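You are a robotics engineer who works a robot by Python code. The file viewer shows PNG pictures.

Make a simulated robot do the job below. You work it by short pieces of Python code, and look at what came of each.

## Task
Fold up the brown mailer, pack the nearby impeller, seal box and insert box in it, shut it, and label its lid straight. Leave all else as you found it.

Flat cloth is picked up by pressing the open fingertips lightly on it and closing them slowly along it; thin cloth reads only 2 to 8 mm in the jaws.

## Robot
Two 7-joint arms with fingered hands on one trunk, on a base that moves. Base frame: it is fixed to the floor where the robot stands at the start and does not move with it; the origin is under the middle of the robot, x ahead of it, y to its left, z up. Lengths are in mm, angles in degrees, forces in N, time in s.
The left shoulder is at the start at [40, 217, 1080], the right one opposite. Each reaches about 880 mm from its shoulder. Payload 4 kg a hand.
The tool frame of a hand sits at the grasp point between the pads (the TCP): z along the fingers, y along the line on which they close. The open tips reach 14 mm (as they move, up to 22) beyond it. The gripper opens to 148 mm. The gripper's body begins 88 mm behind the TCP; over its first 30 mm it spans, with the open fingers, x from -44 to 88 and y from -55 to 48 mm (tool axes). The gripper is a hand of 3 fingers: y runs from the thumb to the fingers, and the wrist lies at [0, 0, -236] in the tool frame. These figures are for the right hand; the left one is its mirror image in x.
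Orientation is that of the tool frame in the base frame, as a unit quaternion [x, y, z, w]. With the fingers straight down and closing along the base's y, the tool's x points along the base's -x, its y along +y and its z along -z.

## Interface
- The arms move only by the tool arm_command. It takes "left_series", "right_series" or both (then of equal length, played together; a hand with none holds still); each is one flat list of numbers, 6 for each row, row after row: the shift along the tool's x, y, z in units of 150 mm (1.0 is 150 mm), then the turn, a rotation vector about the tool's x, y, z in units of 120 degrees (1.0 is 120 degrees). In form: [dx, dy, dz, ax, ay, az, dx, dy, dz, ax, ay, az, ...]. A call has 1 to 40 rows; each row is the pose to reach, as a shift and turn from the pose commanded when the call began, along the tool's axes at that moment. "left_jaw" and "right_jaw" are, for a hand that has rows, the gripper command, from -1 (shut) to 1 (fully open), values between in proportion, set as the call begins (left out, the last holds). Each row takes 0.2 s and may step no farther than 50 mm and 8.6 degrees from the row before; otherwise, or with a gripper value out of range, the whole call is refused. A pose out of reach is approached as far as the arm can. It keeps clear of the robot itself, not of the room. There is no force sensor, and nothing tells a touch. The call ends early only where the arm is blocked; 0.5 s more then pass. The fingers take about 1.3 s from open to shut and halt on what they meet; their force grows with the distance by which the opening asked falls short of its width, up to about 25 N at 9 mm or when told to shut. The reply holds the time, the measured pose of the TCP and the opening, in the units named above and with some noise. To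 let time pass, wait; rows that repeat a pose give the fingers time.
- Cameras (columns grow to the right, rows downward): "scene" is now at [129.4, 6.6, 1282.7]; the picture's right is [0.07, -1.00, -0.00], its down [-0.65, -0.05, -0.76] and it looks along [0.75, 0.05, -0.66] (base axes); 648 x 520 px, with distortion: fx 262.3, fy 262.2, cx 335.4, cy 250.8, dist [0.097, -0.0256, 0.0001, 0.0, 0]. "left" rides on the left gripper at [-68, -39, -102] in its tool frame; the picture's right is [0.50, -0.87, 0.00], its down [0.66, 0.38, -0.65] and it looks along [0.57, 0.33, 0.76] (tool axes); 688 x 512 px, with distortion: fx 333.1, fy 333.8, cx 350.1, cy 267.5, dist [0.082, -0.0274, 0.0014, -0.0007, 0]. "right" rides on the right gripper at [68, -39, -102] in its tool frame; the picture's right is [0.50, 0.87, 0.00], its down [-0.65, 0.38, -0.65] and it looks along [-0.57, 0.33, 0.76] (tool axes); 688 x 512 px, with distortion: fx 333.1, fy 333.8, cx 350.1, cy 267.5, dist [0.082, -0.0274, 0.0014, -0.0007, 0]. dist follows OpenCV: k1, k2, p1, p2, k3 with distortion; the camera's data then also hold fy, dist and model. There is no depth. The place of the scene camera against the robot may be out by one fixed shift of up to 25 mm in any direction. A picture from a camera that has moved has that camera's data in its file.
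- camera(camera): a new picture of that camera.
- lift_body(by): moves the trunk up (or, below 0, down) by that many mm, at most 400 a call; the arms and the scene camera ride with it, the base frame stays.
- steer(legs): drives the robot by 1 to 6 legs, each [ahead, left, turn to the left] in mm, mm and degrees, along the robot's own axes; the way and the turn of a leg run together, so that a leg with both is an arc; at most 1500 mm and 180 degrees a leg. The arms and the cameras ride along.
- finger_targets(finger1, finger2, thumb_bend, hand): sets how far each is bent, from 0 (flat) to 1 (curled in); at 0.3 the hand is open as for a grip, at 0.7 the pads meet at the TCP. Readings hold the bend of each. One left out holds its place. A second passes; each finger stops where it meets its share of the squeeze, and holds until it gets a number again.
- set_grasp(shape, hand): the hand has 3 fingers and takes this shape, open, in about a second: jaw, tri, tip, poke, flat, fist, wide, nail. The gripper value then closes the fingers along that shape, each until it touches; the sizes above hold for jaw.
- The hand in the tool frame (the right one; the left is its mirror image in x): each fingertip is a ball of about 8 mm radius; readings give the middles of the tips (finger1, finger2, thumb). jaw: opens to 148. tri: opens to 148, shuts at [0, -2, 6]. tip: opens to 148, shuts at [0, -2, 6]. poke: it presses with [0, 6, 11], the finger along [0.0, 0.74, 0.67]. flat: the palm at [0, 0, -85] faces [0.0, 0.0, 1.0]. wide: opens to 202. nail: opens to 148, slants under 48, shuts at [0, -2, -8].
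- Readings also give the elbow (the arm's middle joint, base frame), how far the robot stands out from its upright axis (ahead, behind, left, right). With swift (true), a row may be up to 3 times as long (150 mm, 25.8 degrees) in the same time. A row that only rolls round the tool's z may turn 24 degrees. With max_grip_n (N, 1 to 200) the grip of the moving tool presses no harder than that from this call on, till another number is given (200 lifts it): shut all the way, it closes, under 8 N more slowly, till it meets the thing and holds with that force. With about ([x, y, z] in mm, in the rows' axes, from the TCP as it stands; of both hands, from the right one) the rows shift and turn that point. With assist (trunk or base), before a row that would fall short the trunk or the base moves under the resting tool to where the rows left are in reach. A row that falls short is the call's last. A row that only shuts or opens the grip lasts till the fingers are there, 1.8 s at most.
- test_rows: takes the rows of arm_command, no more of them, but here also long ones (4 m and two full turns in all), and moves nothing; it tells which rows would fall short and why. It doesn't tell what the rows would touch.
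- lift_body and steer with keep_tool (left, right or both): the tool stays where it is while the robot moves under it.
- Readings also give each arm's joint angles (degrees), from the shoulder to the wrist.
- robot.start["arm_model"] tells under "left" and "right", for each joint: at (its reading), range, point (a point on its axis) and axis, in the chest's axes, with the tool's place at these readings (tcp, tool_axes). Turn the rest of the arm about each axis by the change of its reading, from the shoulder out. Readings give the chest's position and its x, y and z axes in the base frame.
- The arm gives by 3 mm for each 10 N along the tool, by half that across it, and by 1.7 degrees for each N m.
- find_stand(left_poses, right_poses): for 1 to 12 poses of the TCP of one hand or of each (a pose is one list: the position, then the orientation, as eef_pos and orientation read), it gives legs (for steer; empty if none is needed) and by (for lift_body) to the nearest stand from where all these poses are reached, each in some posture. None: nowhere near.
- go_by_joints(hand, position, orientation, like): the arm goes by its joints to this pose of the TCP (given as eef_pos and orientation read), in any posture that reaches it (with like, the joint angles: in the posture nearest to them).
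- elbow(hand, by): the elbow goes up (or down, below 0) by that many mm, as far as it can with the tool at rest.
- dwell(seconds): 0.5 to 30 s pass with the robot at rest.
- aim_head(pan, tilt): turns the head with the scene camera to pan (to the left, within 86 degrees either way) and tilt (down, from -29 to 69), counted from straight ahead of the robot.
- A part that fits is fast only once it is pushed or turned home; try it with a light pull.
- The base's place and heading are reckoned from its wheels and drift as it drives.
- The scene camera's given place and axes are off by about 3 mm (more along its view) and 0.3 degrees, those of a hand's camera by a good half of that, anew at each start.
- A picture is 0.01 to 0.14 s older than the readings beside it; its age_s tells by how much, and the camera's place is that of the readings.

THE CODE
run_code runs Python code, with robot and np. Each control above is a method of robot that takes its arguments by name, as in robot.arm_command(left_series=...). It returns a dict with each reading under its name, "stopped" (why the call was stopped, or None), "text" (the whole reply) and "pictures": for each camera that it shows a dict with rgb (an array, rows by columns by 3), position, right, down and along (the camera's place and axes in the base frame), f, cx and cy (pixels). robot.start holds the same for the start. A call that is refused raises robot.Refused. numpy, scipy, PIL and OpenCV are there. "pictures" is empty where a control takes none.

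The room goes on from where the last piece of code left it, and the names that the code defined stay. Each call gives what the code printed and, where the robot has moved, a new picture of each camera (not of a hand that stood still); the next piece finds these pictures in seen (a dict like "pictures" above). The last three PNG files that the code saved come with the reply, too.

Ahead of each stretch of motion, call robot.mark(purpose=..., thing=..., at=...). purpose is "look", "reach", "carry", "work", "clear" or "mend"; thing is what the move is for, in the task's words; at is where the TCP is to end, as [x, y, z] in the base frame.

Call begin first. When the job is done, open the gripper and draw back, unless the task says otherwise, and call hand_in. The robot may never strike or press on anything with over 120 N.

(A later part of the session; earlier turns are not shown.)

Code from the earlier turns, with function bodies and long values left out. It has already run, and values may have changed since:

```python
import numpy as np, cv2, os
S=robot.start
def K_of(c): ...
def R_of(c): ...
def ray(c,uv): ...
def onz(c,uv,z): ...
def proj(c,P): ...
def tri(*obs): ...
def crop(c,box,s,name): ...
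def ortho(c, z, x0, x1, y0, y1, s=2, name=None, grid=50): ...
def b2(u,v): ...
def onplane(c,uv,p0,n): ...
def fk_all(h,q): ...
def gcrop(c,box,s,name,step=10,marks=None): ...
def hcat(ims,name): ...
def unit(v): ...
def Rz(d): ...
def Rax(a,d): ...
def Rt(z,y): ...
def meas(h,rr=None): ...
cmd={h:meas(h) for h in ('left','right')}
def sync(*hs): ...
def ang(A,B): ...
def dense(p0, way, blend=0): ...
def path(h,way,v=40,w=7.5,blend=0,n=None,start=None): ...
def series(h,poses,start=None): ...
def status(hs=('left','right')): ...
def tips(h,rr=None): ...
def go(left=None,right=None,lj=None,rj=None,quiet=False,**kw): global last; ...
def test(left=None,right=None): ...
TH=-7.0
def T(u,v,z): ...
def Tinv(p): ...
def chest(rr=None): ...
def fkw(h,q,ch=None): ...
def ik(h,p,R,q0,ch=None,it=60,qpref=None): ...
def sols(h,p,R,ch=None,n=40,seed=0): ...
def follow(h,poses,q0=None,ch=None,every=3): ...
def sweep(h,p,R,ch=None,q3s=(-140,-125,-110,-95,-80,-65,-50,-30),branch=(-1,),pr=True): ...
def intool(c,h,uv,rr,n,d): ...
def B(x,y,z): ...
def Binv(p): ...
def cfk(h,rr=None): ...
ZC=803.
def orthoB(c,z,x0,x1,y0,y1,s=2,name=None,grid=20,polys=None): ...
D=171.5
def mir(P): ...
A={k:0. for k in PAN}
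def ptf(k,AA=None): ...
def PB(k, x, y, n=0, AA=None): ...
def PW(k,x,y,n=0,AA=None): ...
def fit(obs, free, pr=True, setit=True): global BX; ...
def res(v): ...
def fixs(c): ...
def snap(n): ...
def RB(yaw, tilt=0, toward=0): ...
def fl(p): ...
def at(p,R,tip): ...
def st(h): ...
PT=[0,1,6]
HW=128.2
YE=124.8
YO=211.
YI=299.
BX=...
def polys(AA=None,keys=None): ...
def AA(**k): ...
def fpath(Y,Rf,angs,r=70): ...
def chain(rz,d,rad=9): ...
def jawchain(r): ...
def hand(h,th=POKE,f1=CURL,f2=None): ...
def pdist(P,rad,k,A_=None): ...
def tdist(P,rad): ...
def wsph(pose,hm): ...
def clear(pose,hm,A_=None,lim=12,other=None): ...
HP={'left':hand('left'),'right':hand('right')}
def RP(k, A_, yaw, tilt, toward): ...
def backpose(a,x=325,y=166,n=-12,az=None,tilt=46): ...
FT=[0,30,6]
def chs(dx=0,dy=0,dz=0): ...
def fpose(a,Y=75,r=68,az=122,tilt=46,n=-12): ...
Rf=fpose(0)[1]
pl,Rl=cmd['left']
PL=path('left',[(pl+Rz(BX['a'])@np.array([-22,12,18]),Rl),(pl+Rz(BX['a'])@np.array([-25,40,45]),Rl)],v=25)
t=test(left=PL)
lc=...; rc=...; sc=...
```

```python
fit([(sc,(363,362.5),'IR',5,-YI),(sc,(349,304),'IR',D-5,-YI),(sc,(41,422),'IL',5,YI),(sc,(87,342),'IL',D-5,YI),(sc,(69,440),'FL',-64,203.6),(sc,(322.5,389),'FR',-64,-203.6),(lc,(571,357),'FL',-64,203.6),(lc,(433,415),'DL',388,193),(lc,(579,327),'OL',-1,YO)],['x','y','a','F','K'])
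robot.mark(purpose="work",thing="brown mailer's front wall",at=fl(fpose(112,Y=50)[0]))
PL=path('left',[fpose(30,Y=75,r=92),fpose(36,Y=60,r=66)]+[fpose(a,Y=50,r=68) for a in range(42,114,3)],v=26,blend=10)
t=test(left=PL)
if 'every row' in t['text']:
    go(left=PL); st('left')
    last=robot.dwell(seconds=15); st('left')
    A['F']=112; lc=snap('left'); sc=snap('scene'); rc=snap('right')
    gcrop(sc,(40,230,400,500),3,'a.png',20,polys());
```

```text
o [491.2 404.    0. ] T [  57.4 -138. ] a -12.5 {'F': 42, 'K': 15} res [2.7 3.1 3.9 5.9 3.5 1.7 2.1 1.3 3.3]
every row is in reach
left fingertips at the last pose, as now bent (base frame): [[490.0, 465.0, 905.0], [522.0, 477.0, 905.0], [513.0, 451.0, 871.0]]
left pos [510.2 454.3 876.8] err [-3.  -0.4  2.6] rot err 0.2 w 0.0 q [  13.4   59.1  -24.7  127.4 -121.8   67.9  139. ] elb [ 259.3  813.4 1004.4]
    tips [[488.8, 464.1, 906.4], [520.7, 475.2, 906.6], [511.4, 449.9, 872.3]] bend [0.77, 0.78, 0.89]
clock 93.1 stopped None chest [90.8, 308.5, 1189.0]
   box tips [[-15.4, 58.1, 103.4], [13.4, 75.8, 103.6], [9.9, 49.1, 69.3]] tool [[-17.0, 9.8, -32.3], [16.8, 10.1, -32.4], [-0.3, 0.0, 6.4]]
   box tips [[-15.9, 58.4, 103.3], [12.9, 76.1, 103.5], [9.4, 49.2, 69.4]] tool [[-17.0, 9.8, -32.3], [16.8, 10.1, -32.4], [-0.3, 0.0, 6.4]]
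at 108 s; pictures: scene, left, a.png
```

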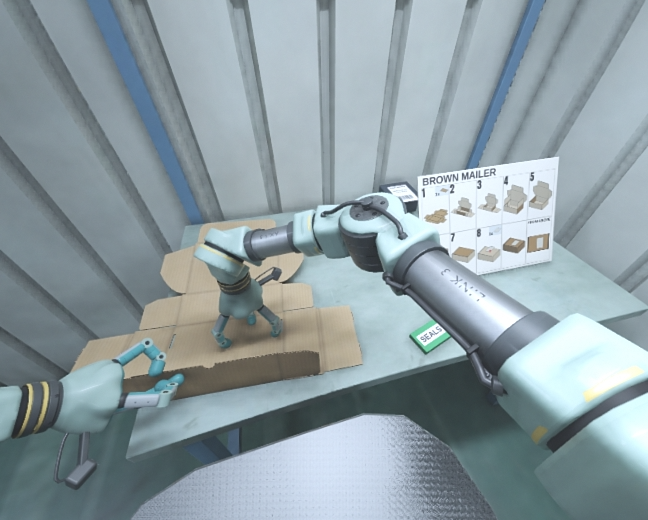

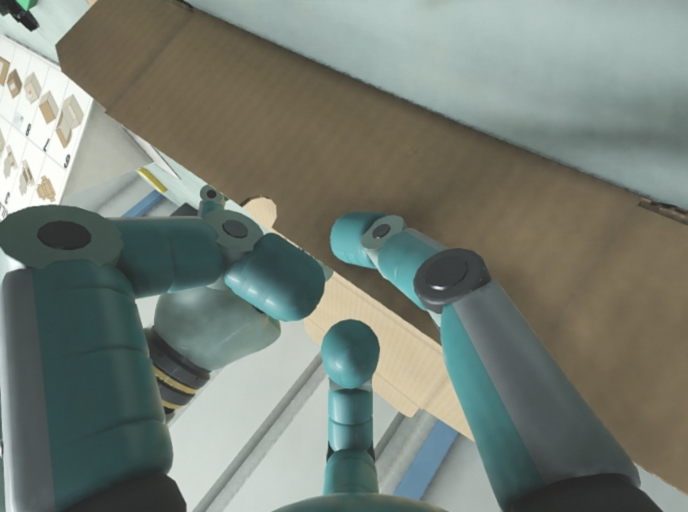

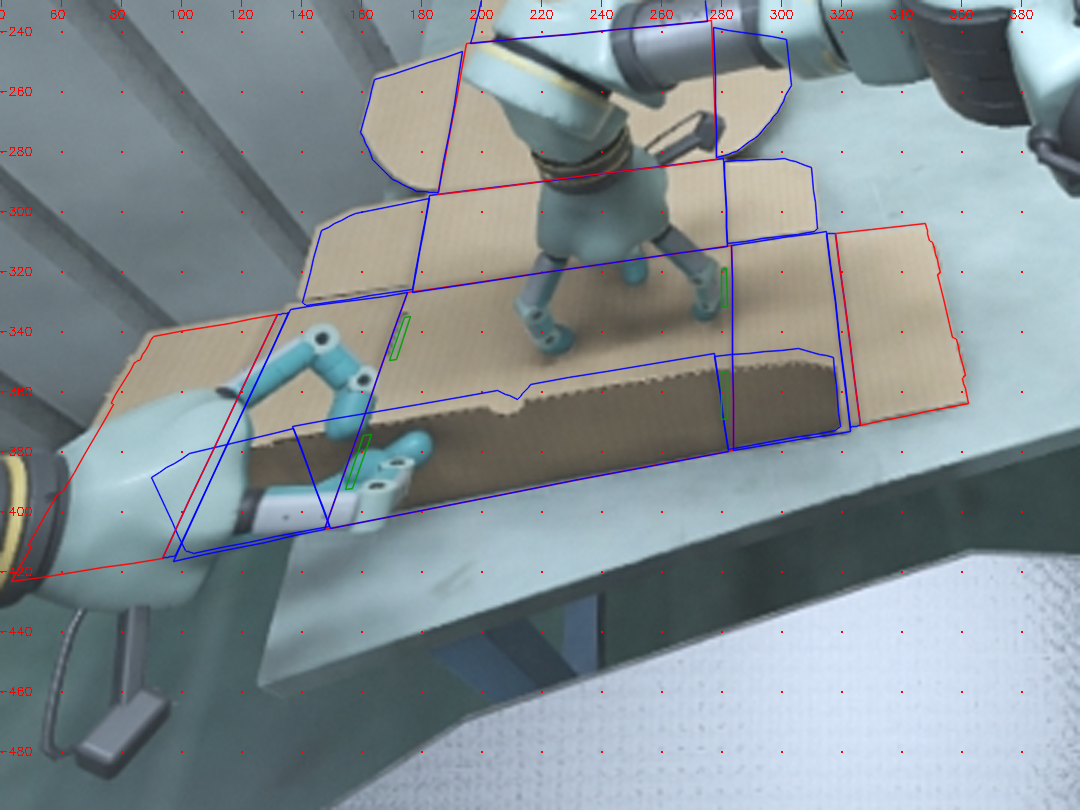

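```python
robot.mark(purpose="clear",thing="brown mailer's front wall",at=fl(B(-85,100,875)))
PL=path('left',[at(B(-30,55,872),Rf,PT),at(B(-84,95,872),Rf,PT)],v=24)
t=test(left=PL)
if 'every row' in t['text']:
    go(left=PL)
    A['F']=42; lc=snap('left'); sc=snap('scene'); rc=snap('right')
    gcrop(sc,(40,230,400,500),3,'a.png',20,polys()); gcrop(lc,(0,0,688,512),1.4,'c.png',20,polys());
```

```text
every row is in reach
left fingertips at the last pose, as now bent (base frame): [[405.0, 529.0, 906.0], [436.0, 543.0, 906.0], [428.0, 517.0, 872.0]]
left pos [427.9 518.1 877.1] err [ 0.2 -1.5  1.7] rot err 0.5 w 0.0 q [ -36.    76.8    7.5  138.3 -112.8   41.   145.5] elb [ 173.8  878.5 1108.8]
    tips [[405.7, 526.6, 906.5], [436.8, 539.8, 906.8], [430.8, 513.2, 873.6]] bend [0.77, 0.78, 0.91]
clock 109.6 stopped None chest [89.0, 309.9, 1189.3]
at 110 s; pictures: scene, left, a.png, c.png
```

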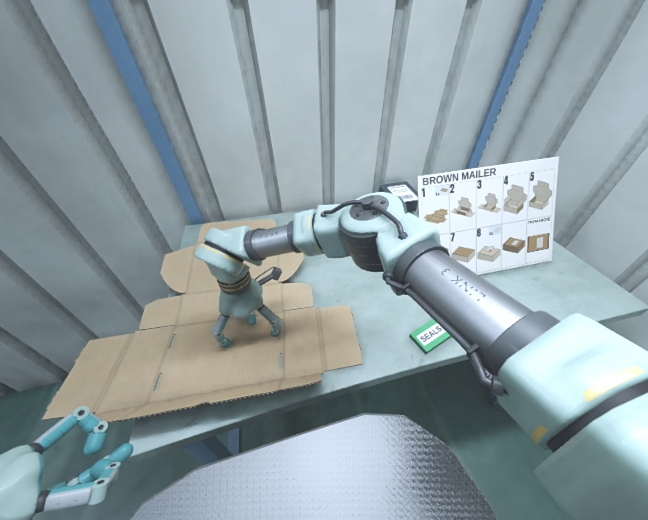

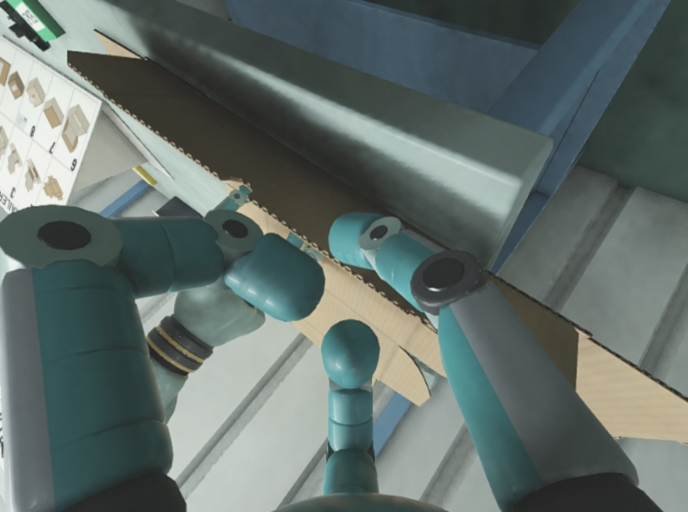

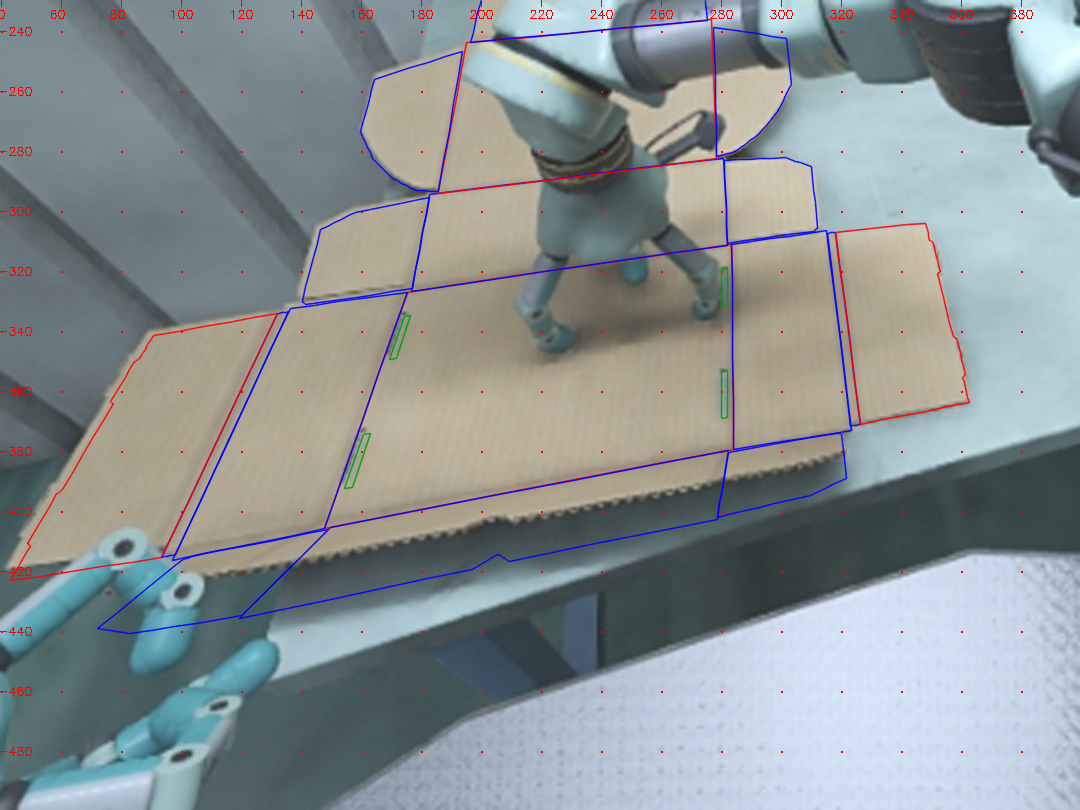

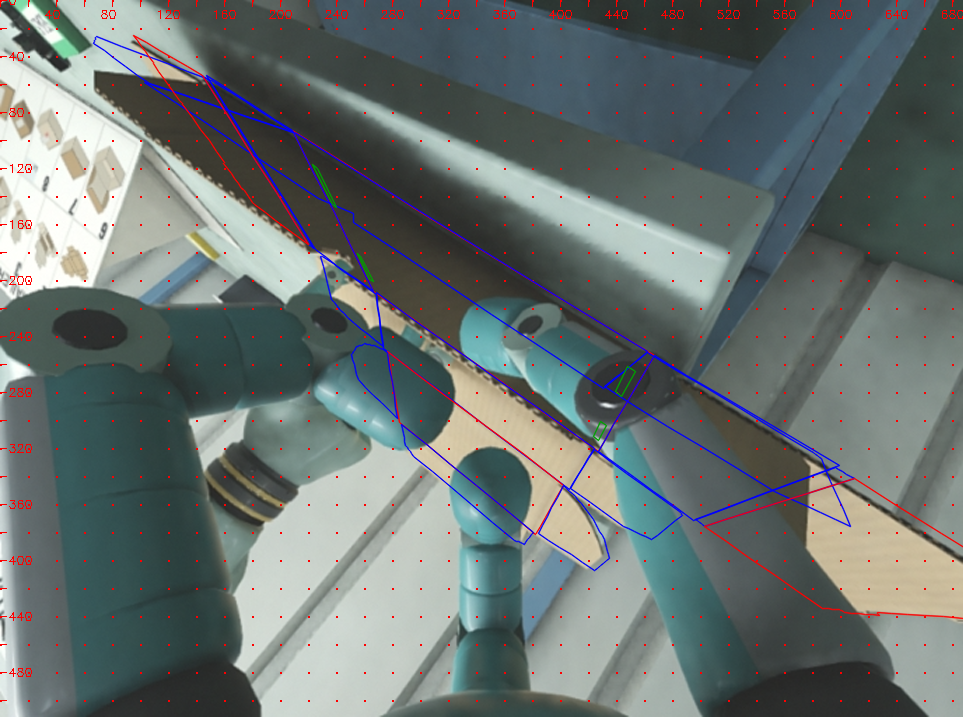

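```python
A['F']=62
fit([(sc,(320.5,380),'FR',-64,-203.6),(lc,(67,50.5),'FR',-4,-203.6),(lc,(67,65),'FR',-64,-203.6),(lc,(576,390),'FL',-64,203.6),(lc,(227,178),'F',-83,-10)][2:]+[(sc,(320.5,380),'FR',-64,-203.6)],['F'])
robot.mark(purpose="work",thing="brown mailer's front wall",at=fl(fpose(115,Y=50)[0]))
PL=path('left',[fpose(58,Y=60,r=70)]+[fpose(a,Y=50,r=68) for a in range(64,117,3)],v=26,blend=10)
t=test(left=PL)
if 'every row' in t['text']:
    go(left=PL); st('left')
    last=robot.dwell(seconds=30); st('left')
    lc=snap('left'); sc=snap('scene'); A['F']=110
    gcrop(lc,(0,0,344,256),3,'b.png',20,polys(keys=['F','FR']));
    robot.mark(purpose="clear",thing="brown mailer's front wall",at=fl(B(-60,110,885)))
    go(left=path('left',[at(B(-25,58,874),Rf,PT),at(B(-65,110,885),Rf,PT)],v=24))
    A['F']=85; lc2=snap('left'); sc2=snap('scene')
    gcrop(sc2,(40,230,400,500),3,'a.png',20,polys()); gcrop(lc2,(0,0,688,512),1.4,'c.png',20,polys());
```

```text
o [491.2 404.    0. ] T [  57.4 -138. ] a -12.5 {'F': 59} res [9.3 4.7 4.1 2.9]
every row is in reach
left fingertips at the last pose, as now bent (base frame): [[495.0, 464.0, 904.0], [527.0, 476.0, 904.0], [518.0, 450.0, 871.0]]
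left pos [516.4 451.5 876.3] err [-1.4 -2.2  3.2] rot err 0.5 w 0.0 q [  15.1   58.3  -25.7  126.5 -122.2   68.7  138.7] elb [ 263.8  808.2 1002.4]
    tips [[495.0, 461.5, 905.8], [527.0, 472.4, 906.1], [517.8, 446.6, 870.8]] bend [0.77, 0.78, 0.89]
clock 111.2 stopped None chest [89.6, 308.5, 1187.9]
   box tips [[-8.7, 56.9, 102.8], [20.2, 74.5, 103.1], [16.8, 47.3, 67.8]] tool [[-17.0, 9.8, -32.3], [16.8, 10.1, -32.4], [-0.3, -0.4, 7.5]]
   box tips [[-8.9, 56.8, 102.9], [19.9, 74.4, 103.2], [16.6, 47.7, 69.2]] tool [[-17.0, 9.8, -32.3], [16.8, 10.1, -32.4], [0.0, 0.3, 6.3]]
left pos [451.2 530.5 890.2] err [1.7 0.4 1.8] rot err 0.3 w 0.0 q [ -31.5   76.6    9.4  135.  -106.3   46.2  139.5] elb [ 179.2  872.4 1106.7]
    tips [[429.1, 538.9, 919.6], [460.2, 552.2, 919.9], [453.1, 526.1, 886.1]] bend [0.77, 0.78, 0.91]
clock 142.8 stopped None chest [89.9, 309.0, 1186.4]
at 143 s; pictures: scene, left, b.png, a.png, c.png
```

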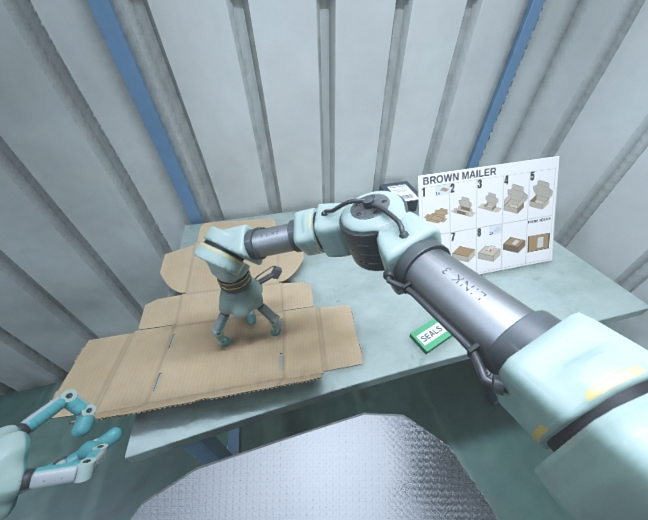

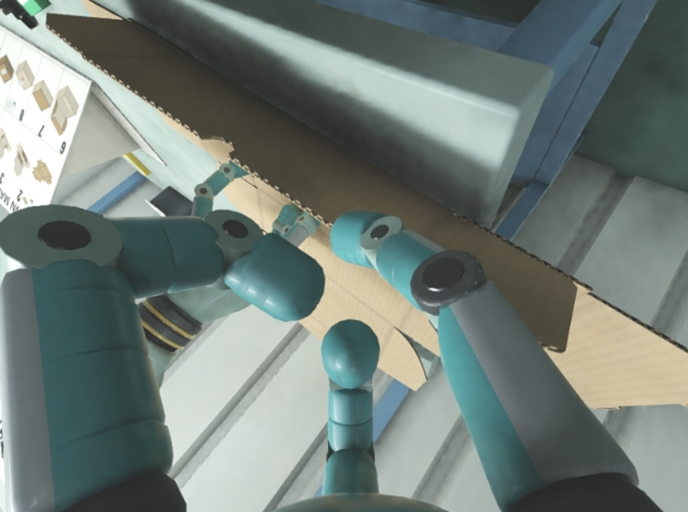

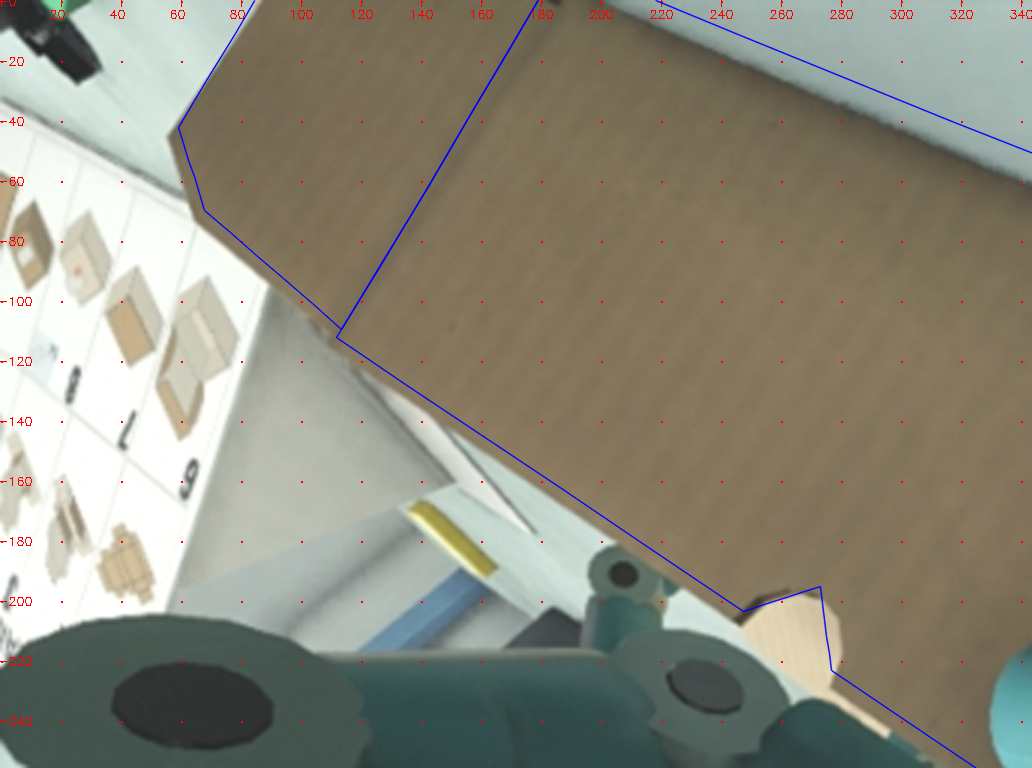

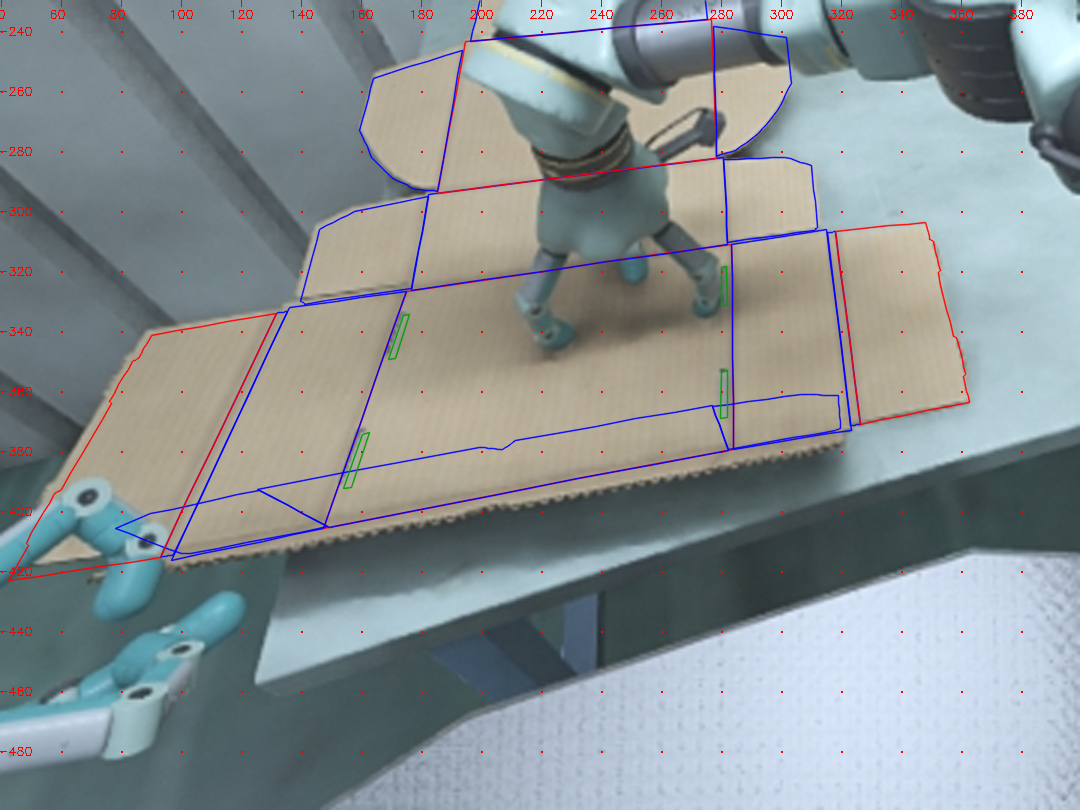

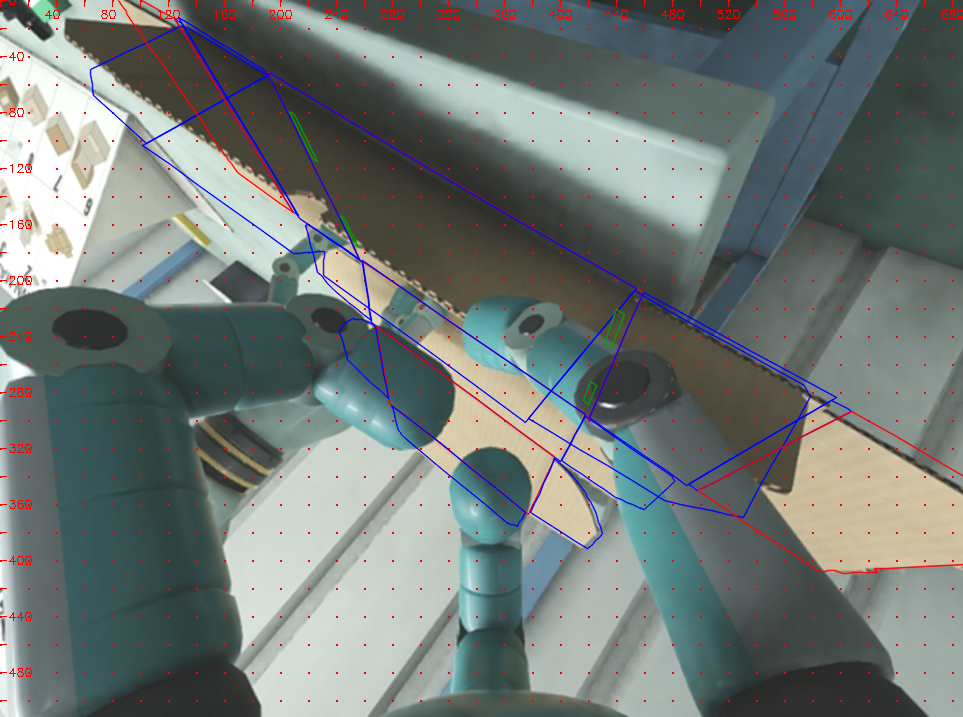

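```python
rc=snap('right'); lc=snap('left'); sc=snap('scene'); A['F']=63
fit([(sc,(363,362.5),'IR',5,-YI),(sc,(349,304),'IR',D-5,-YI),(sc,(87,341),'IL',D-5,YI),(sc,(320,378),'FR',-64,-203.6),(lc,(47,15),'FR',-64,-203.6),(lc,(564,351),'FL',-64,203.6),(lc,(417,390),'DL',388,193),(lc,(592,288),'OL',-1,YO),(lc,(456,215),'base',-1,YE)],['x','y','a','F','K'])
print('thumb',last['right_fingertips'][2],[intool(rc,'right',uv,last,(1,0,0),d) for uv,d in [((190,247),10),((295,231),8)]])
o=[intool(rc,'right',uv,last,(0.5,-0.866,0),d) for uv,d in [((650,236),10),((565,160),8)]]; print('f1',last['right_fingertips'][0],[(round(x@[0.866,0.5,0],1),round(x[2],1)) for x in o])
o=[intool(S['pictures']['left'],'left',uv,S,(-0.5,-0.866,0),d) for uv,d in [((58,235),10),((87,141),8)]]; print('open',[(round(x@[-0.866,0.5,0],1),round(x[2],1)) for x in o])
for r_ in (11,60,82): print(r_,np.round(jawchain(r_),1).tolist())
gcrop(rc,(0,0,688,512),1.4,'a.png',20,polys());
```

```text
o [493.2 404.8   0. ] T [  59.3 -137. ] a -12.9 {'F': 61, 'K': 15} res [3.4 2.9 6.6 2.9 2.4 0.7 2.1 1.8 4.5]
thumb [0.5, -10.3, 6.1] [array([ 10. , -48.4, -41.9]), array([  8. , -25.4, -16.3])]
f1 [50.4, 30.0, 5.2] [(np.float64(67.5), np.float64(-51.4)), (np.float64(69.2), np.float64(-15.8))]
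open [(np.float64(66.5), np.float64(-52.2)), (np.float64(78.6), np.float64(-19.5))]
11 [[35.0, -93.0], [38.6, -41.1], [24.2, -10.3], [11.0, 6.0]]
60 [[35.0, -93.0], [56.7, -45.8], [67.9, -13.5], [60.0, 6.0]]
82 [[35.0, -93.0], [61.9, -48.5], [78.4, -14.7], [82.0, 6.0]]
at 143 s; pictures: a.png
```

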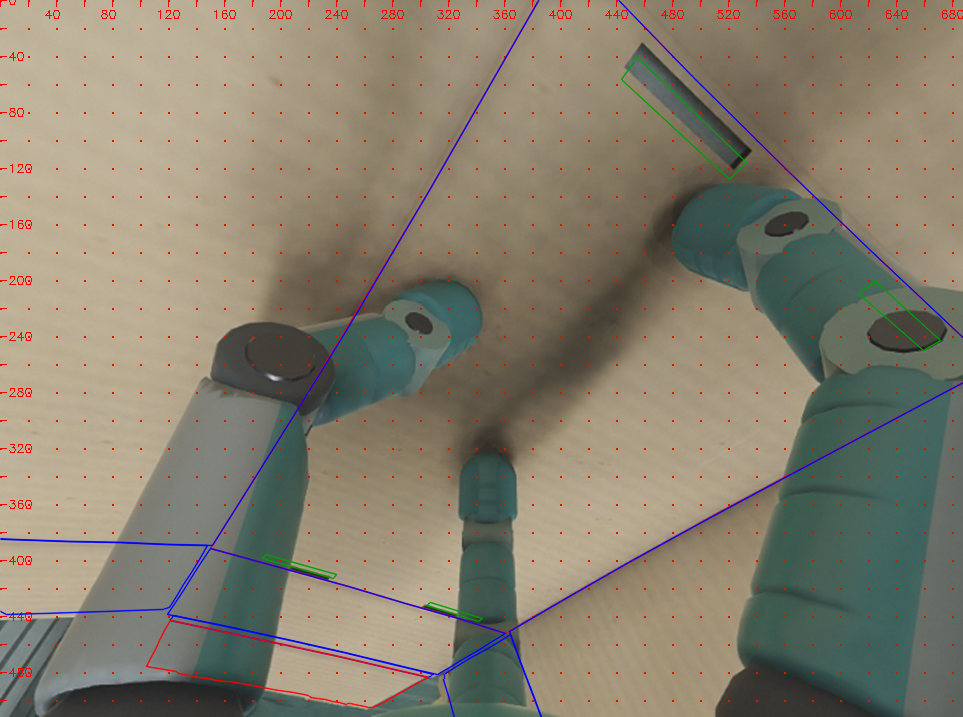

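```python
def jawchain(r):
    R_=[10.3,35,58.6,82]
    kn=(np.interp(r,R_,[48.4,61,67.5,66.5]),np.interp(r,R_,[-41.9,-47.5,-51.4,-52.2])); dj=(np.interp(r,R_,[25.4,49,69.2,78.6]),np.interp(r,R_,[-16.3,-15,-15.8,-19]))
    return [(36,-87),kn,dj,(r,6)]
CURL=[(36,-87),(64.5,-47.7),(38,-25),(19,-33)]; POKE=[(36,-87),(29,-41),(11,-11),(-1,6)]
HP={h:hand(h,POKE,CURL) for h in('left','right')}; HO={h:hand(h,jawchain(82),jawchain(82)) for h in('left','right')}
def Bz(x,y,z): return B(x,y,z+ZC)
F1L=[-71,41,6]
def side(p,psi=0,pitch=15,roll=0):
    R=RB(120+psi+roll,90-pitch,90+psi); return at(Bz(*p),R,F1L)
def wingpt(X,r,w,n=-11.5): return PB('OL',X,HW+r,n,AA(OL=w))-[0,0,ZC]
def btips(pose,h='left'):
    sx=1 if h=='right' else -1
    return np.round([Binv(pose[0]+pose[1]@np.array(t_))-[0,0,ZC] for t_ in ([sx*71,41,6],[-sx*71,41,6],[0,-82,6])]).tolist()
EAR=dict(FL=75,KL=75)
plan=[(side(wingpt(90,150,0,-16),20),dict(K=50,OL=0)),(side(wingpt(110,145,20),15),dict(K=50,OL=20)),(side(wingpt(135,130,40),8),dict(K=50,OL=40)),
 (side(wingpt(148,115,60),0),dict(K=50,OL=60)),(side(wingpt(148,112,75),0),dict(K=50,OL=75)),(side(wingpt(148,112,88),0),dict(K=50,OL=88)),
 (side((100,141,118),0),dict(K=66,OL=88)),(side((58,141,125),0),dict(K=87,OL=88)),(side((58,112,122),0),dict(K=87,OL=90,RL=15,IL=15)),(side((58,100,108),0),dict(K=87,OL=90,RL=30,IL=30)),(side((58,100,96),0),dict(K=87,OL=90,RL=45,IL=45))]
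hold=(at(Bz(52,-45,8),RB(30,15,0),[0,0,6]+RB(30).T@Rz(BX['a'])@np.array([41,0,0])),HO['right'])
print('holder tips',btips(hold[0],'right'))
for p,d in plan:
    A_=AA(F=63,lid=0,**EAR,**d); print(btips(p),clear(p,HO['left'],A_,other=hold,lim=10),'|',clear(*hold,A_,lim=8).replace('table','T'))
def chs(dx=0,dy=0,dz=0,da=0):
    c,C=chest(); return c+Rz(TH)@np.array([dx,dy,dz]),Rz(da)@C
for sh in [(0,200,0,-6),(20,240,0,-8)]:
    print(sh); follow('left',[p for p,_ in plan],q0=[30,50,-25,80,-100,60,40],ch=chs(*sh),every=1)
```

```text
holder tips [[-67.0, -45.0, 40.0], [52.0, 26.0, 8.0], [52.0, -116.0, 8.0]]
[[90.0, 278.0, -16.0], [168.0, 273.0, 103.0], [223.0, 327.0, -16.0]] f1-IL -4 | thumb-base -0, thumb-OR 7, thumb-T 3, f1-F -1, f2-base 0, f2-T 3
[[110.0, 268.0, 39.0], [187.0, 256.0, 158.0], [247.0, 305.0, 39.0]] f1-IL -0 | thumb-base -0, thumb-OR 7, thumb-T 3, f1-F -1, f2-base 0, f2-T 3
[[135.0, 235.0, 75.0], [210.0, 214.0, 194.0], [276.0, 255.0, 75.0]] f1-IL 1 | thumb-base -0, thumb-OR 7, thumb-T 3, f1-F -1, f2-base 0, f2-T 3
[[148.0, 196.0, 94.0], [219.0, 164.0, 213.0], [290.0, 196.0, 94.0]] f1-IL 1 | thumb-base -0, thumb-OR 7, thumb-T 3, f1-F -1, f2-base 0, f2-T 3
[[148.0, 168.0, 105.0], [219.0, 136.0, 224.0], [290.0, 168.0, 105.0]] thumb-DL 2, f1-IL 1 | thumb-base -0, thumb-OR 7, thumb-T 3, f1-F -1, f2-base 0, f2-T 3
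[[148.0, 144.0, 112.0], [219.0, 112.0, 230.0], [290.0, 144.0, 112.0]] thumb-DL -9, f1-KL 7, f1-IL 1 | thumb-base -0, thumb-OR 7, thumb-T 3, f1-F -1, f2-base 0, f2-T 3
[[100.0, 141.0, 118.0], [171.0, 109.0, 237.0], [242.0, 141.0, 118.0]] thumb-DL -9, f1-IL -2 | thumb-base -0, thumb-OR 7, thumb-T 3, f1-F -1, f2-base 0, f2-T 3
[[58.0, 141.0, 125.0], [129.0, 109.0, 244.0], [200.0, 141.0, 125.0]] thumb-DL -2, f1-IL -3 | thumb-base -0, thumb-OR 7, thumb-T 3, f1-F -1, f2-base 0, f2-T 3
[[58.0, 112.0, 122.0], [129.0, 80.0, 241.0], [200.0, 112.0, 122.0]] thumb-lid 9, thumb-DL -9, f1-IL -7 | thumb-base -0, thumb-OR 7, thumb-T 3, f1-F -1, f2-base 0, f2-T 3
[[58.0, 100.0, 108.0], [129.0, 68.0, 227.0], [200.0, 100.0, 108.0]] thumb-lid 8, thumb-DL -9, f1-IL -7, palm-DL 8 | thumb-base -0, thumb-OR 7, thumb-T 3, f1-F -1, f2-base 0, f2-T 3
[[58.0, 100.0, 96.0], [129.0, 68.0, 215.0], [200.0, 100.0, 96.0]] thumb-lid 9, thumb-DL -9, f1-RL 5, f1-IL -3, palm-DL 8 | thumb-base -0, thumb-OR 7, thumb-T 3, f1-F -1, f2-base 0, f2-T 3
(0, 200, 0, -6)
0 [714.1 659.9 828.1] q [ 32.  42. -27.  55. -79.  87.  -2.] e 0 0 elb [416. 898. 960.] wr [686. 886. 889.]
1 [731.4 639.7 882.9] q [ 41.  41. -31.  55. -82.  93.   0.] e 0 0 elb [448. 889. 987.] wr [723. 867. 944.]
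2 [747.6 593.1 918.9] q [ 52.  36. -38.  46. -86. 101.  -3.] e 0 0 elb [ 491.  847. 1016.] wr [767. 820. 980.]
3 [749.3 542.  938. ] q [ 61.  28. -46.  33. -89. 111. -12.] e 0 0 elb [ 526.  790. 1046.] wr [800. 764. 999.]
4 [743.1 515.3 949.4] q [ 59.  28. -43.  42. -89. 105.  -3.] e 0 0 elb [ 521.  792. 1036.] wr [ 794.  737. 1010.]
5 [737.6 491.2 955.7] q [ 58.  27. -42.  46. -89. 101.   2.] e 0 0 elb [ 519.  787. 1030.] wr [ 788.  713. 1017.]
6 [690.3 499.4 962.1] q [ 49.  33. -37.  68. -87.  93.  16.] e 0 0 elb [486. 833. 998.] wr [ 741.  721. 1023.]
7 [649.3 508.8 969.1] q [ 43.  37. -34.  82. -86.  88.  24.] e 0 0 elb [460. 865. 983.] wr [ 700.  731. 1030.]
8 [642.9 480.5 966.1] q [ 42.  35. -34.  84. -88.  85.  27.] e 0 0 elb [462. 850. 975.] wr [ 694.  702. 1027.]
9 [640.2 468.8 952.1] q [ 42.  33. -35.  83. -88.  84.  27.] e 0 0 elb [460. 842. 968.] wr [ 691.  691. 1013.]
10 [640.2 468.8 940.1] q [ 41.  33. -35.  82. -88.  84.  25.] e 0 0 elb [458. 840. 964.] wr [ 691.  691. 1001.]
(20, 240, 0, -8)
0 [714.1 659.9 828.1] q [ 23.  43. -23.  70. -78.  77.   8.] e 0 0 elb [418. 944. 943.] wr [686. 886. 889.]
1 [731.4 639.7 882.9] q [ 32.  43. -27.  70. -80.  82.  11.] e 0 0 elb [453. 935. 967.] wr [723. 867. 944.]
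2 [747.6 593.1 918.9] q [ 44.  39. -33.  63. -83.  90.  10.] e 0 0 elb [498. 896. 990.] wr [767. 820. 980.]
3 [749.3 542.  938. ] q [ 53.  32. -40.  54. -86.  98.   4.] e 0 0 elb [ 534.  848. 1011.] wr [800. 764. 999.]
4 [743.1 515.3 949.4] q [ 52.  31. -39.  58. -87.  94.  10.] e 0 0 elb [ 534.  840. 1008.] wr [ 794.  737. 1010.]
5 [737.6 491.2 955.7] q [ 52.  29. -39.  61. -87.  91.  14.] e 0 0 elb [ 535.  830. 1004.] wr [ 788.  713. 1017.]
6 [690.3 499.4 962.1] q [ 45.  34. -35.  79. -87.  85.  25.] e 0 0 elb [507. 867. 981.] wr [ 741.  721. 1023.]
7 [649.3 508.8 969.1] q [ 39.  38. -33.  91. -87.  80.  32.] e 0 0 elb [483. 896. 970.] wr [ 700.  731. 1030.]
8 [642.9 480.5 966.1] q [ 39.  35. -34.  92. -89.  77.  36.] e 0 0 elb [486. 878. 963.] wr [ 694.  702. 1027.]
9 [640.2 468.8 952.1] q [ 38.  33. -35.  91. -90.  76.  35.] e 0 0 elb [484. 870. 955.] wr [ 691.  691. 1013.]
10 [640.2 468.8 940.1] q [ 38.  33. -35.  90. -90.  76.  33.] e 0 0 elb [481. 868. 951.] wr [ 691.  691. 1001.]
at 143 s; pictures: none, as the robot has not moved
```

```python
robot.mark(purpose="reach",thing="brown mailer's left side",at=fl(meas('right')[0]))
rx,ry,rh=last['robot x, y, heading']; print(rx,ry,rh,Tinv([rx,ry,0]))
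def leg_to(u,v,hd):
    rx,ry,rh=last['robot x, y, heading']; d=T(u,v,0)-[rx,ry,0]; th=hd-rh; x=np.radians(th)/2
    b=Rz(-(rh+th/2))@d/(np.sin(x)/x if abs(x)>1e-6 else 1); return [float(b[0]),float(b[1]),float(th)]
lg=leg_to(-312,-50,-14.5); print(lg)
last=robot.steer(legs=[lg],keep_tool='right'); print(last['text']); 
status()
```

```text
86.3 306.1 -6.8 [-332.5 -284.5    0. ]
[5.532640643039854, 235.549272482922, -7.7]
clock: 147.9
left_eef_pos: [525.4, 711.0, 890.9]
left_orientation: [0.912, 0.128, 0.054, 0.387]
left_gripper_width: 0.0
left_shape: poke
left_bend: [0.77, 0.78, 0.91]
left_fingertips: [[-17.0, 9.8, -32.3], [16.8, 10.1, -32.4], [0.0, 0.3, 6.3]]
left_joint angles: [-31.2, 76.7, 9.0, 134.9, -106.3, 46.2, 139.6]
left_elbow: [298.8, 1083.2, 1106.7]
right_eef_pos: [614.6, 323.1, 817.6]
right_orientation: [-0.656, 0.755, -0.001, 0.004]
right_gripper_width: 49.4
right_shape: fingers
right_bend: [0.43, 0.42, 0.68]
right_fingertips: [[49.7, 29.3, 5.6], [-51.6, 30.0, 4.7], [0.2, -10.7, 5.8]]
right_joint angles: [88.0, 20.2, -112.3, 88.0, -113.6, 78.6, 39.8]
right_elbow: [435.4, 130.8, 1164.9]
trunk travel left (down, up): [-359.0, 147.0]
robot x, y, heading: [136.7, 535.8, -14.1]
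stands out: [585.0, 276.0, 652.0, 389.0]
chest position: [138.4, 536.7, 1185.6]
chest axes: [[0.969, -0.247, -0.0022], [0.2469, 0.969, -0.0022], [0.0027, 0.0015, 1.0]]
head pan, tilt: [-14.9, 42.0]
left pos [525.4 711.  890.9] err [ 75.9 180.9   2.5] rot err 7.7 w 0.0 q [ -31.2   76.7    9.   134.9 -106.3   46.2  139.6] elb [ 298.8 1083.2 1106.7]
    tips [[504.6, 722.1, 920.4], [537.1, 731.3, 920.7], [526.7, 706.4, 886.7]] bend [0.77, 0.78, 0.91]
right pos [614.6 323.1 817.6] err [1.8 4.  5.6] rot err 0.6 w 49.4 q [  88.    20.2 -112.3   88.  -113.6   78.6   39.8] elb [ 435.4  130.8 1164.9]
    tips [[578.7, 278.0, 811.6], [592.1, 378.4, 812.9], [625.2, 321.4, 811.9]] bend [0.43, 0.42, 0.68]
clock 147.9 stopped None chest [138.4, 536.7, 1185.6]
at 148 s; pictures: scene, left
```

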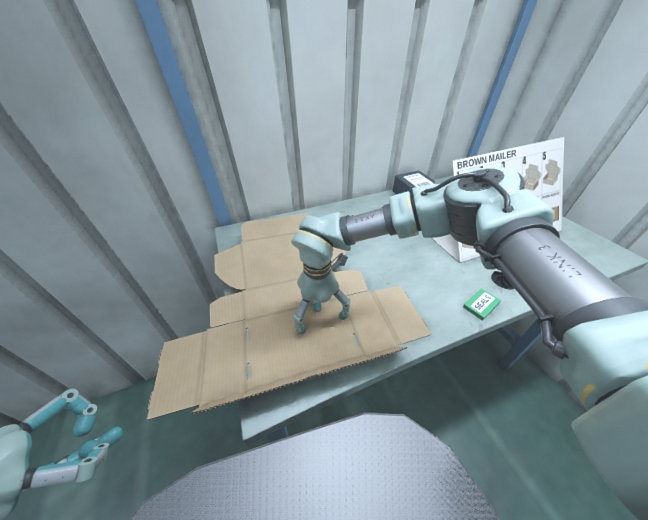

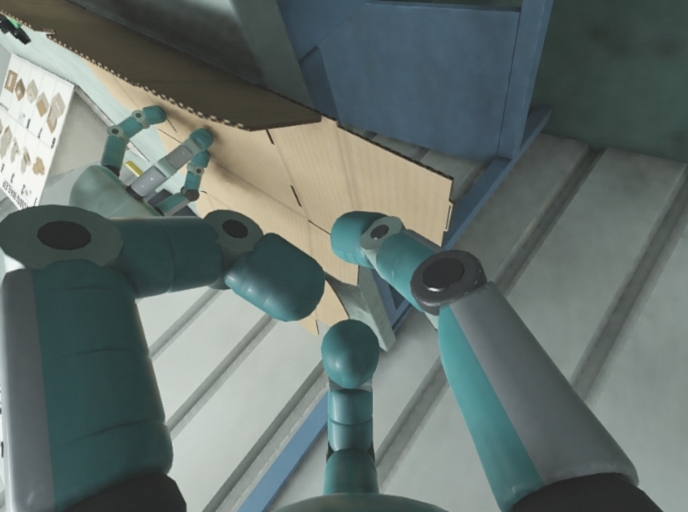

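```python
sync('left'); cmd['right']=(cmd['right'][0]+[1.5,2.5,0],cmd['right'][1])
SL=[(40.5,121.8),(131,121.8),(40.5,-121.8),(131,-121.8)]
def slots(c,show=None):
    out=[]; ims=[]; s=4
    for x,y in SL:
        xs=x+32-(np.arange(64*s)+.5)/s; ys=y+16-(np.arange(32*s)+.5)/s
        X,Y=np.meshgrid(xs,ys,indexing='ij'); P=np.stack([X.ravel(),Y.ravel(),np.full(X.size,ZC)],1)@Rz(BX['a']).T+BX['o']
        uv=np.nan_to_num(proj(c,P),nan=-10).astype(np.float32).reshape(X.shape+(2,))
        im=cv2.remap(c['rgb'],uv[...,0],uv[...,1],cv2.INTER_LINEAR); f=im.astype(float); d=f[...,0]-f[...,2]
        ref=np.percentile(d,70); m=(d<ref*0.55).astype(np.uint8); n,lab,stt,cen=cv2.connectedComponentsWithStats(m)
        for i in range(1,n):
            w,h_,ar=stt[i,2]/s,stt[i,3]/s,stt[i,4]/s/s
            if ref>12 and 30<h_<42 and 2<w<11 and 70<ar<330 and stt[i,1]>0 and stt[i,1]+stt[i,3]<64*s:
                px,py=x+32-(stt[i,1]+stt[i,3]/2)/s,y+16-(cen[i,0]+.5)/s
                out.append((c,tuple(proj(c,B(px,py,ZC))[0]),'base',x,y)); print('slot',(x,y),'seen %.1f %.1f len %.1f'%(px,py,h_))
        ims.append(im)
    if show: hcat(ims,show)
    return out
rc=snap('right'); lc=snap('left'); sc=snap('scene')
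o=slots(rc,'b.png')+slots(lc)+slots(sc)
gcrop(sc,(130,200,450,440),3.5,'a.png',20,polys()); gcrop(lc,(0,0,688,512),1.4,'c.png',20,polys());
```

```text
slot (131, -121.8) seen 133.1 -120.0 len 36.2
slot (40.5, 121.8) seen 40.2 126.3 len 37.0
slot (131, 121.8) seen 130.2 126.4 len 37.0
slot (40.5, -121.8) seen 40.2 -119.6 len 35.5
at 148 s; pictures: b.png, a.png, c.png
```

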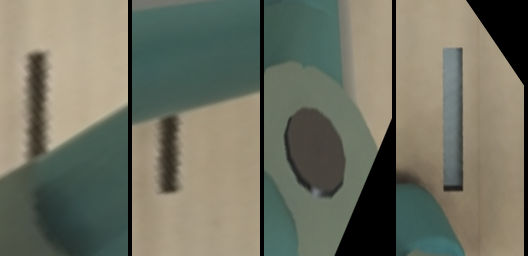

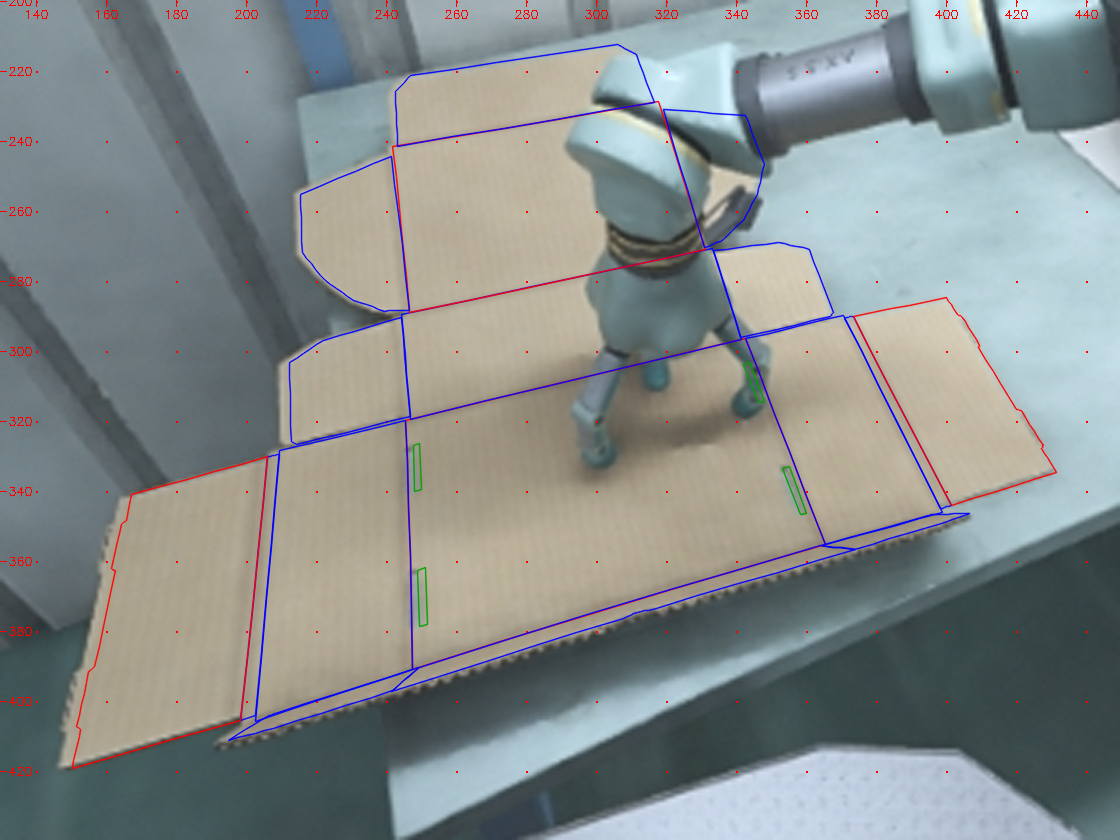

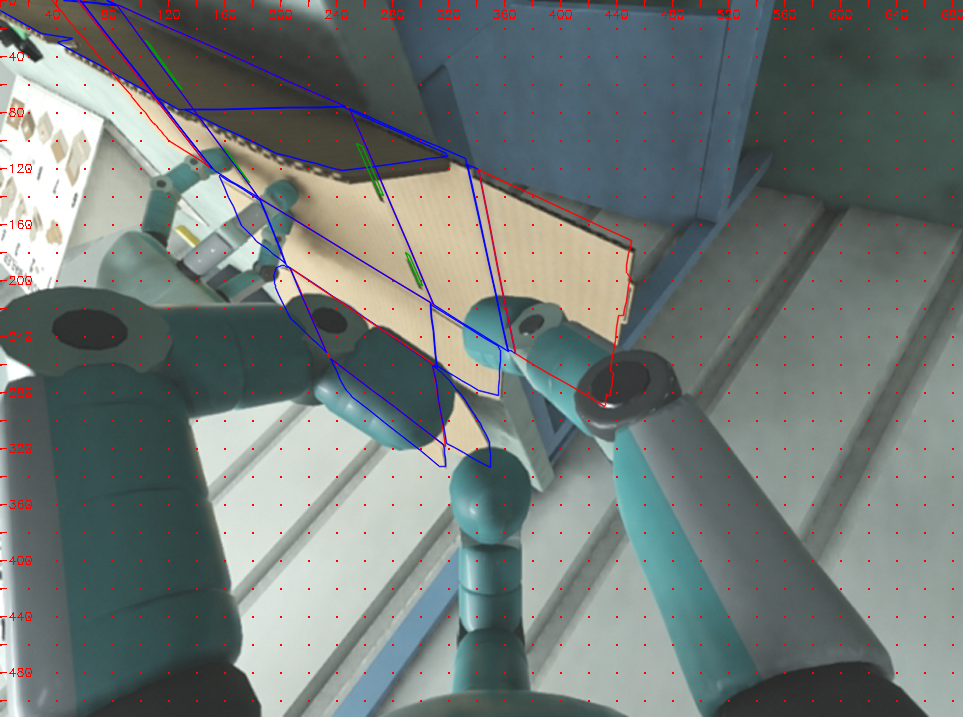

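```python
fit(o,['x','y','a']); A.update(F=62,K=15,lid=0,tuck=0,DL=0)
Rh=RB(90,28,180); pr,Rr=cmd['right']
def bp(a,y=163,x=328,n=-14): return backpose(a,x=x,y=y,n=n,az=np.interp(a,[15,60,120],[118,95,72]))
PL=path('left',[at(Bz(250,300,60),bp(15)[1],PT),bp(15,y=222,x=305,n=-20),bp(15,y=166,n=-19)],v=45,blend=16)
PR=path('right',[(pr+[0,0,20],Rr),at(B(62,-10,828),Rh,FT),at(B(62,-10,807),Rh,FT)],n=len(PL)-2,blend=10)
arc=path('left',[bp(a) for a in range(18,119,2)],v=26,start=PL[-1])
hold=(PR[-1],hand('right',jawchain(11),jawchain(60)))
for p in PL[-4:]: print(clear(p,HP['left']))
print(clear(*hold,AA(K=115),lim=15))
t=test(left=PL+arc,right=PR); print(len(PL),len(arc))
if 'every row' in t['text']:
    robot.mark(purpose="reach",thing="brown mailer's back wall and lid",at=fl(PL[-1][0]))
    go(left=PL,right=PR); st('right'); st('left')
    gcrop(snap('left'),(0,0,688,512),1.4,'c.png',20,polys());
```

```text
o [494.  407.5   0. ] T [  59.8 -134.2] a -12.6 {} res [2.1 1.5 1.2 1.3]



thumb-DL 3, f1-DL 6, f2-DL 6
thumb-lid 12, f1-base -4, f1-table -1, f2-base -4, f2-table -1, cam-lid 14
every row is in reach
left fingertips at the last pose, as now bent (base frame): [[619.0, 572.0, 923.0], [601.0, 566.0, 951.0], [637.0, 543.0, 948.0]]
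right fingertips at the last pose, as now bent (base frame): [[543.0, 336.0, 813.0], [563.0, 436.0, 814.0], [588.0, 377.0, 832.0]]
10 16
left pos [847.3 500.5 830. ] err [-0.4 -2.6  2.1] rot err 0.2 w 0.0 q [  46.1   25.6  -38.    64.8 -119.2   57.8  105.8] elb [514.9 807.2 972.3]
    tips [[819.8, 513.2, 852.6], [851.4, 522.4, 860.6], [849.5, 495.7, 826.6]] bend [0.77, 0.78, 0.91]
right pos [576.2 379.4 832.1] err [0.8 0.4 5.7] rot err 0.8 w 51.0 q [  89.3   16.2 -119.3  120.  -161.3   89.5   88.9] elb [ 445.9  150.3 1166.3]
    tips [[543.1, 335.2, 812.2], [563.3, 434.2, 813.9], [589.9, 376.0, 832.5]] bend [0.42, 0.42, 0.67]
clock 150.7 stopped None chest [141.2, 534.2, 1185.1]
   box tips [[63.7, -59.9, 9.2], [61.8, 41.2, 10.9], [100.5, -9.8, 29.5]] tool [[50.2, 29.9, 6.3], [-50.9, 29.8, 4.7], [0.5, -12.6, 6.4]]
   box tips [[295.0, 174.2, 49.6], [323.8, 190.1, 57.6], [327.8, 163.6, 23.6]] tool [[-17.0, 9.8, -32.3], [16.8, 10.1, -32.4], [0.0, 0.3, 6.3]]
at 151 s; pictures: scene, right, left, c.png
```

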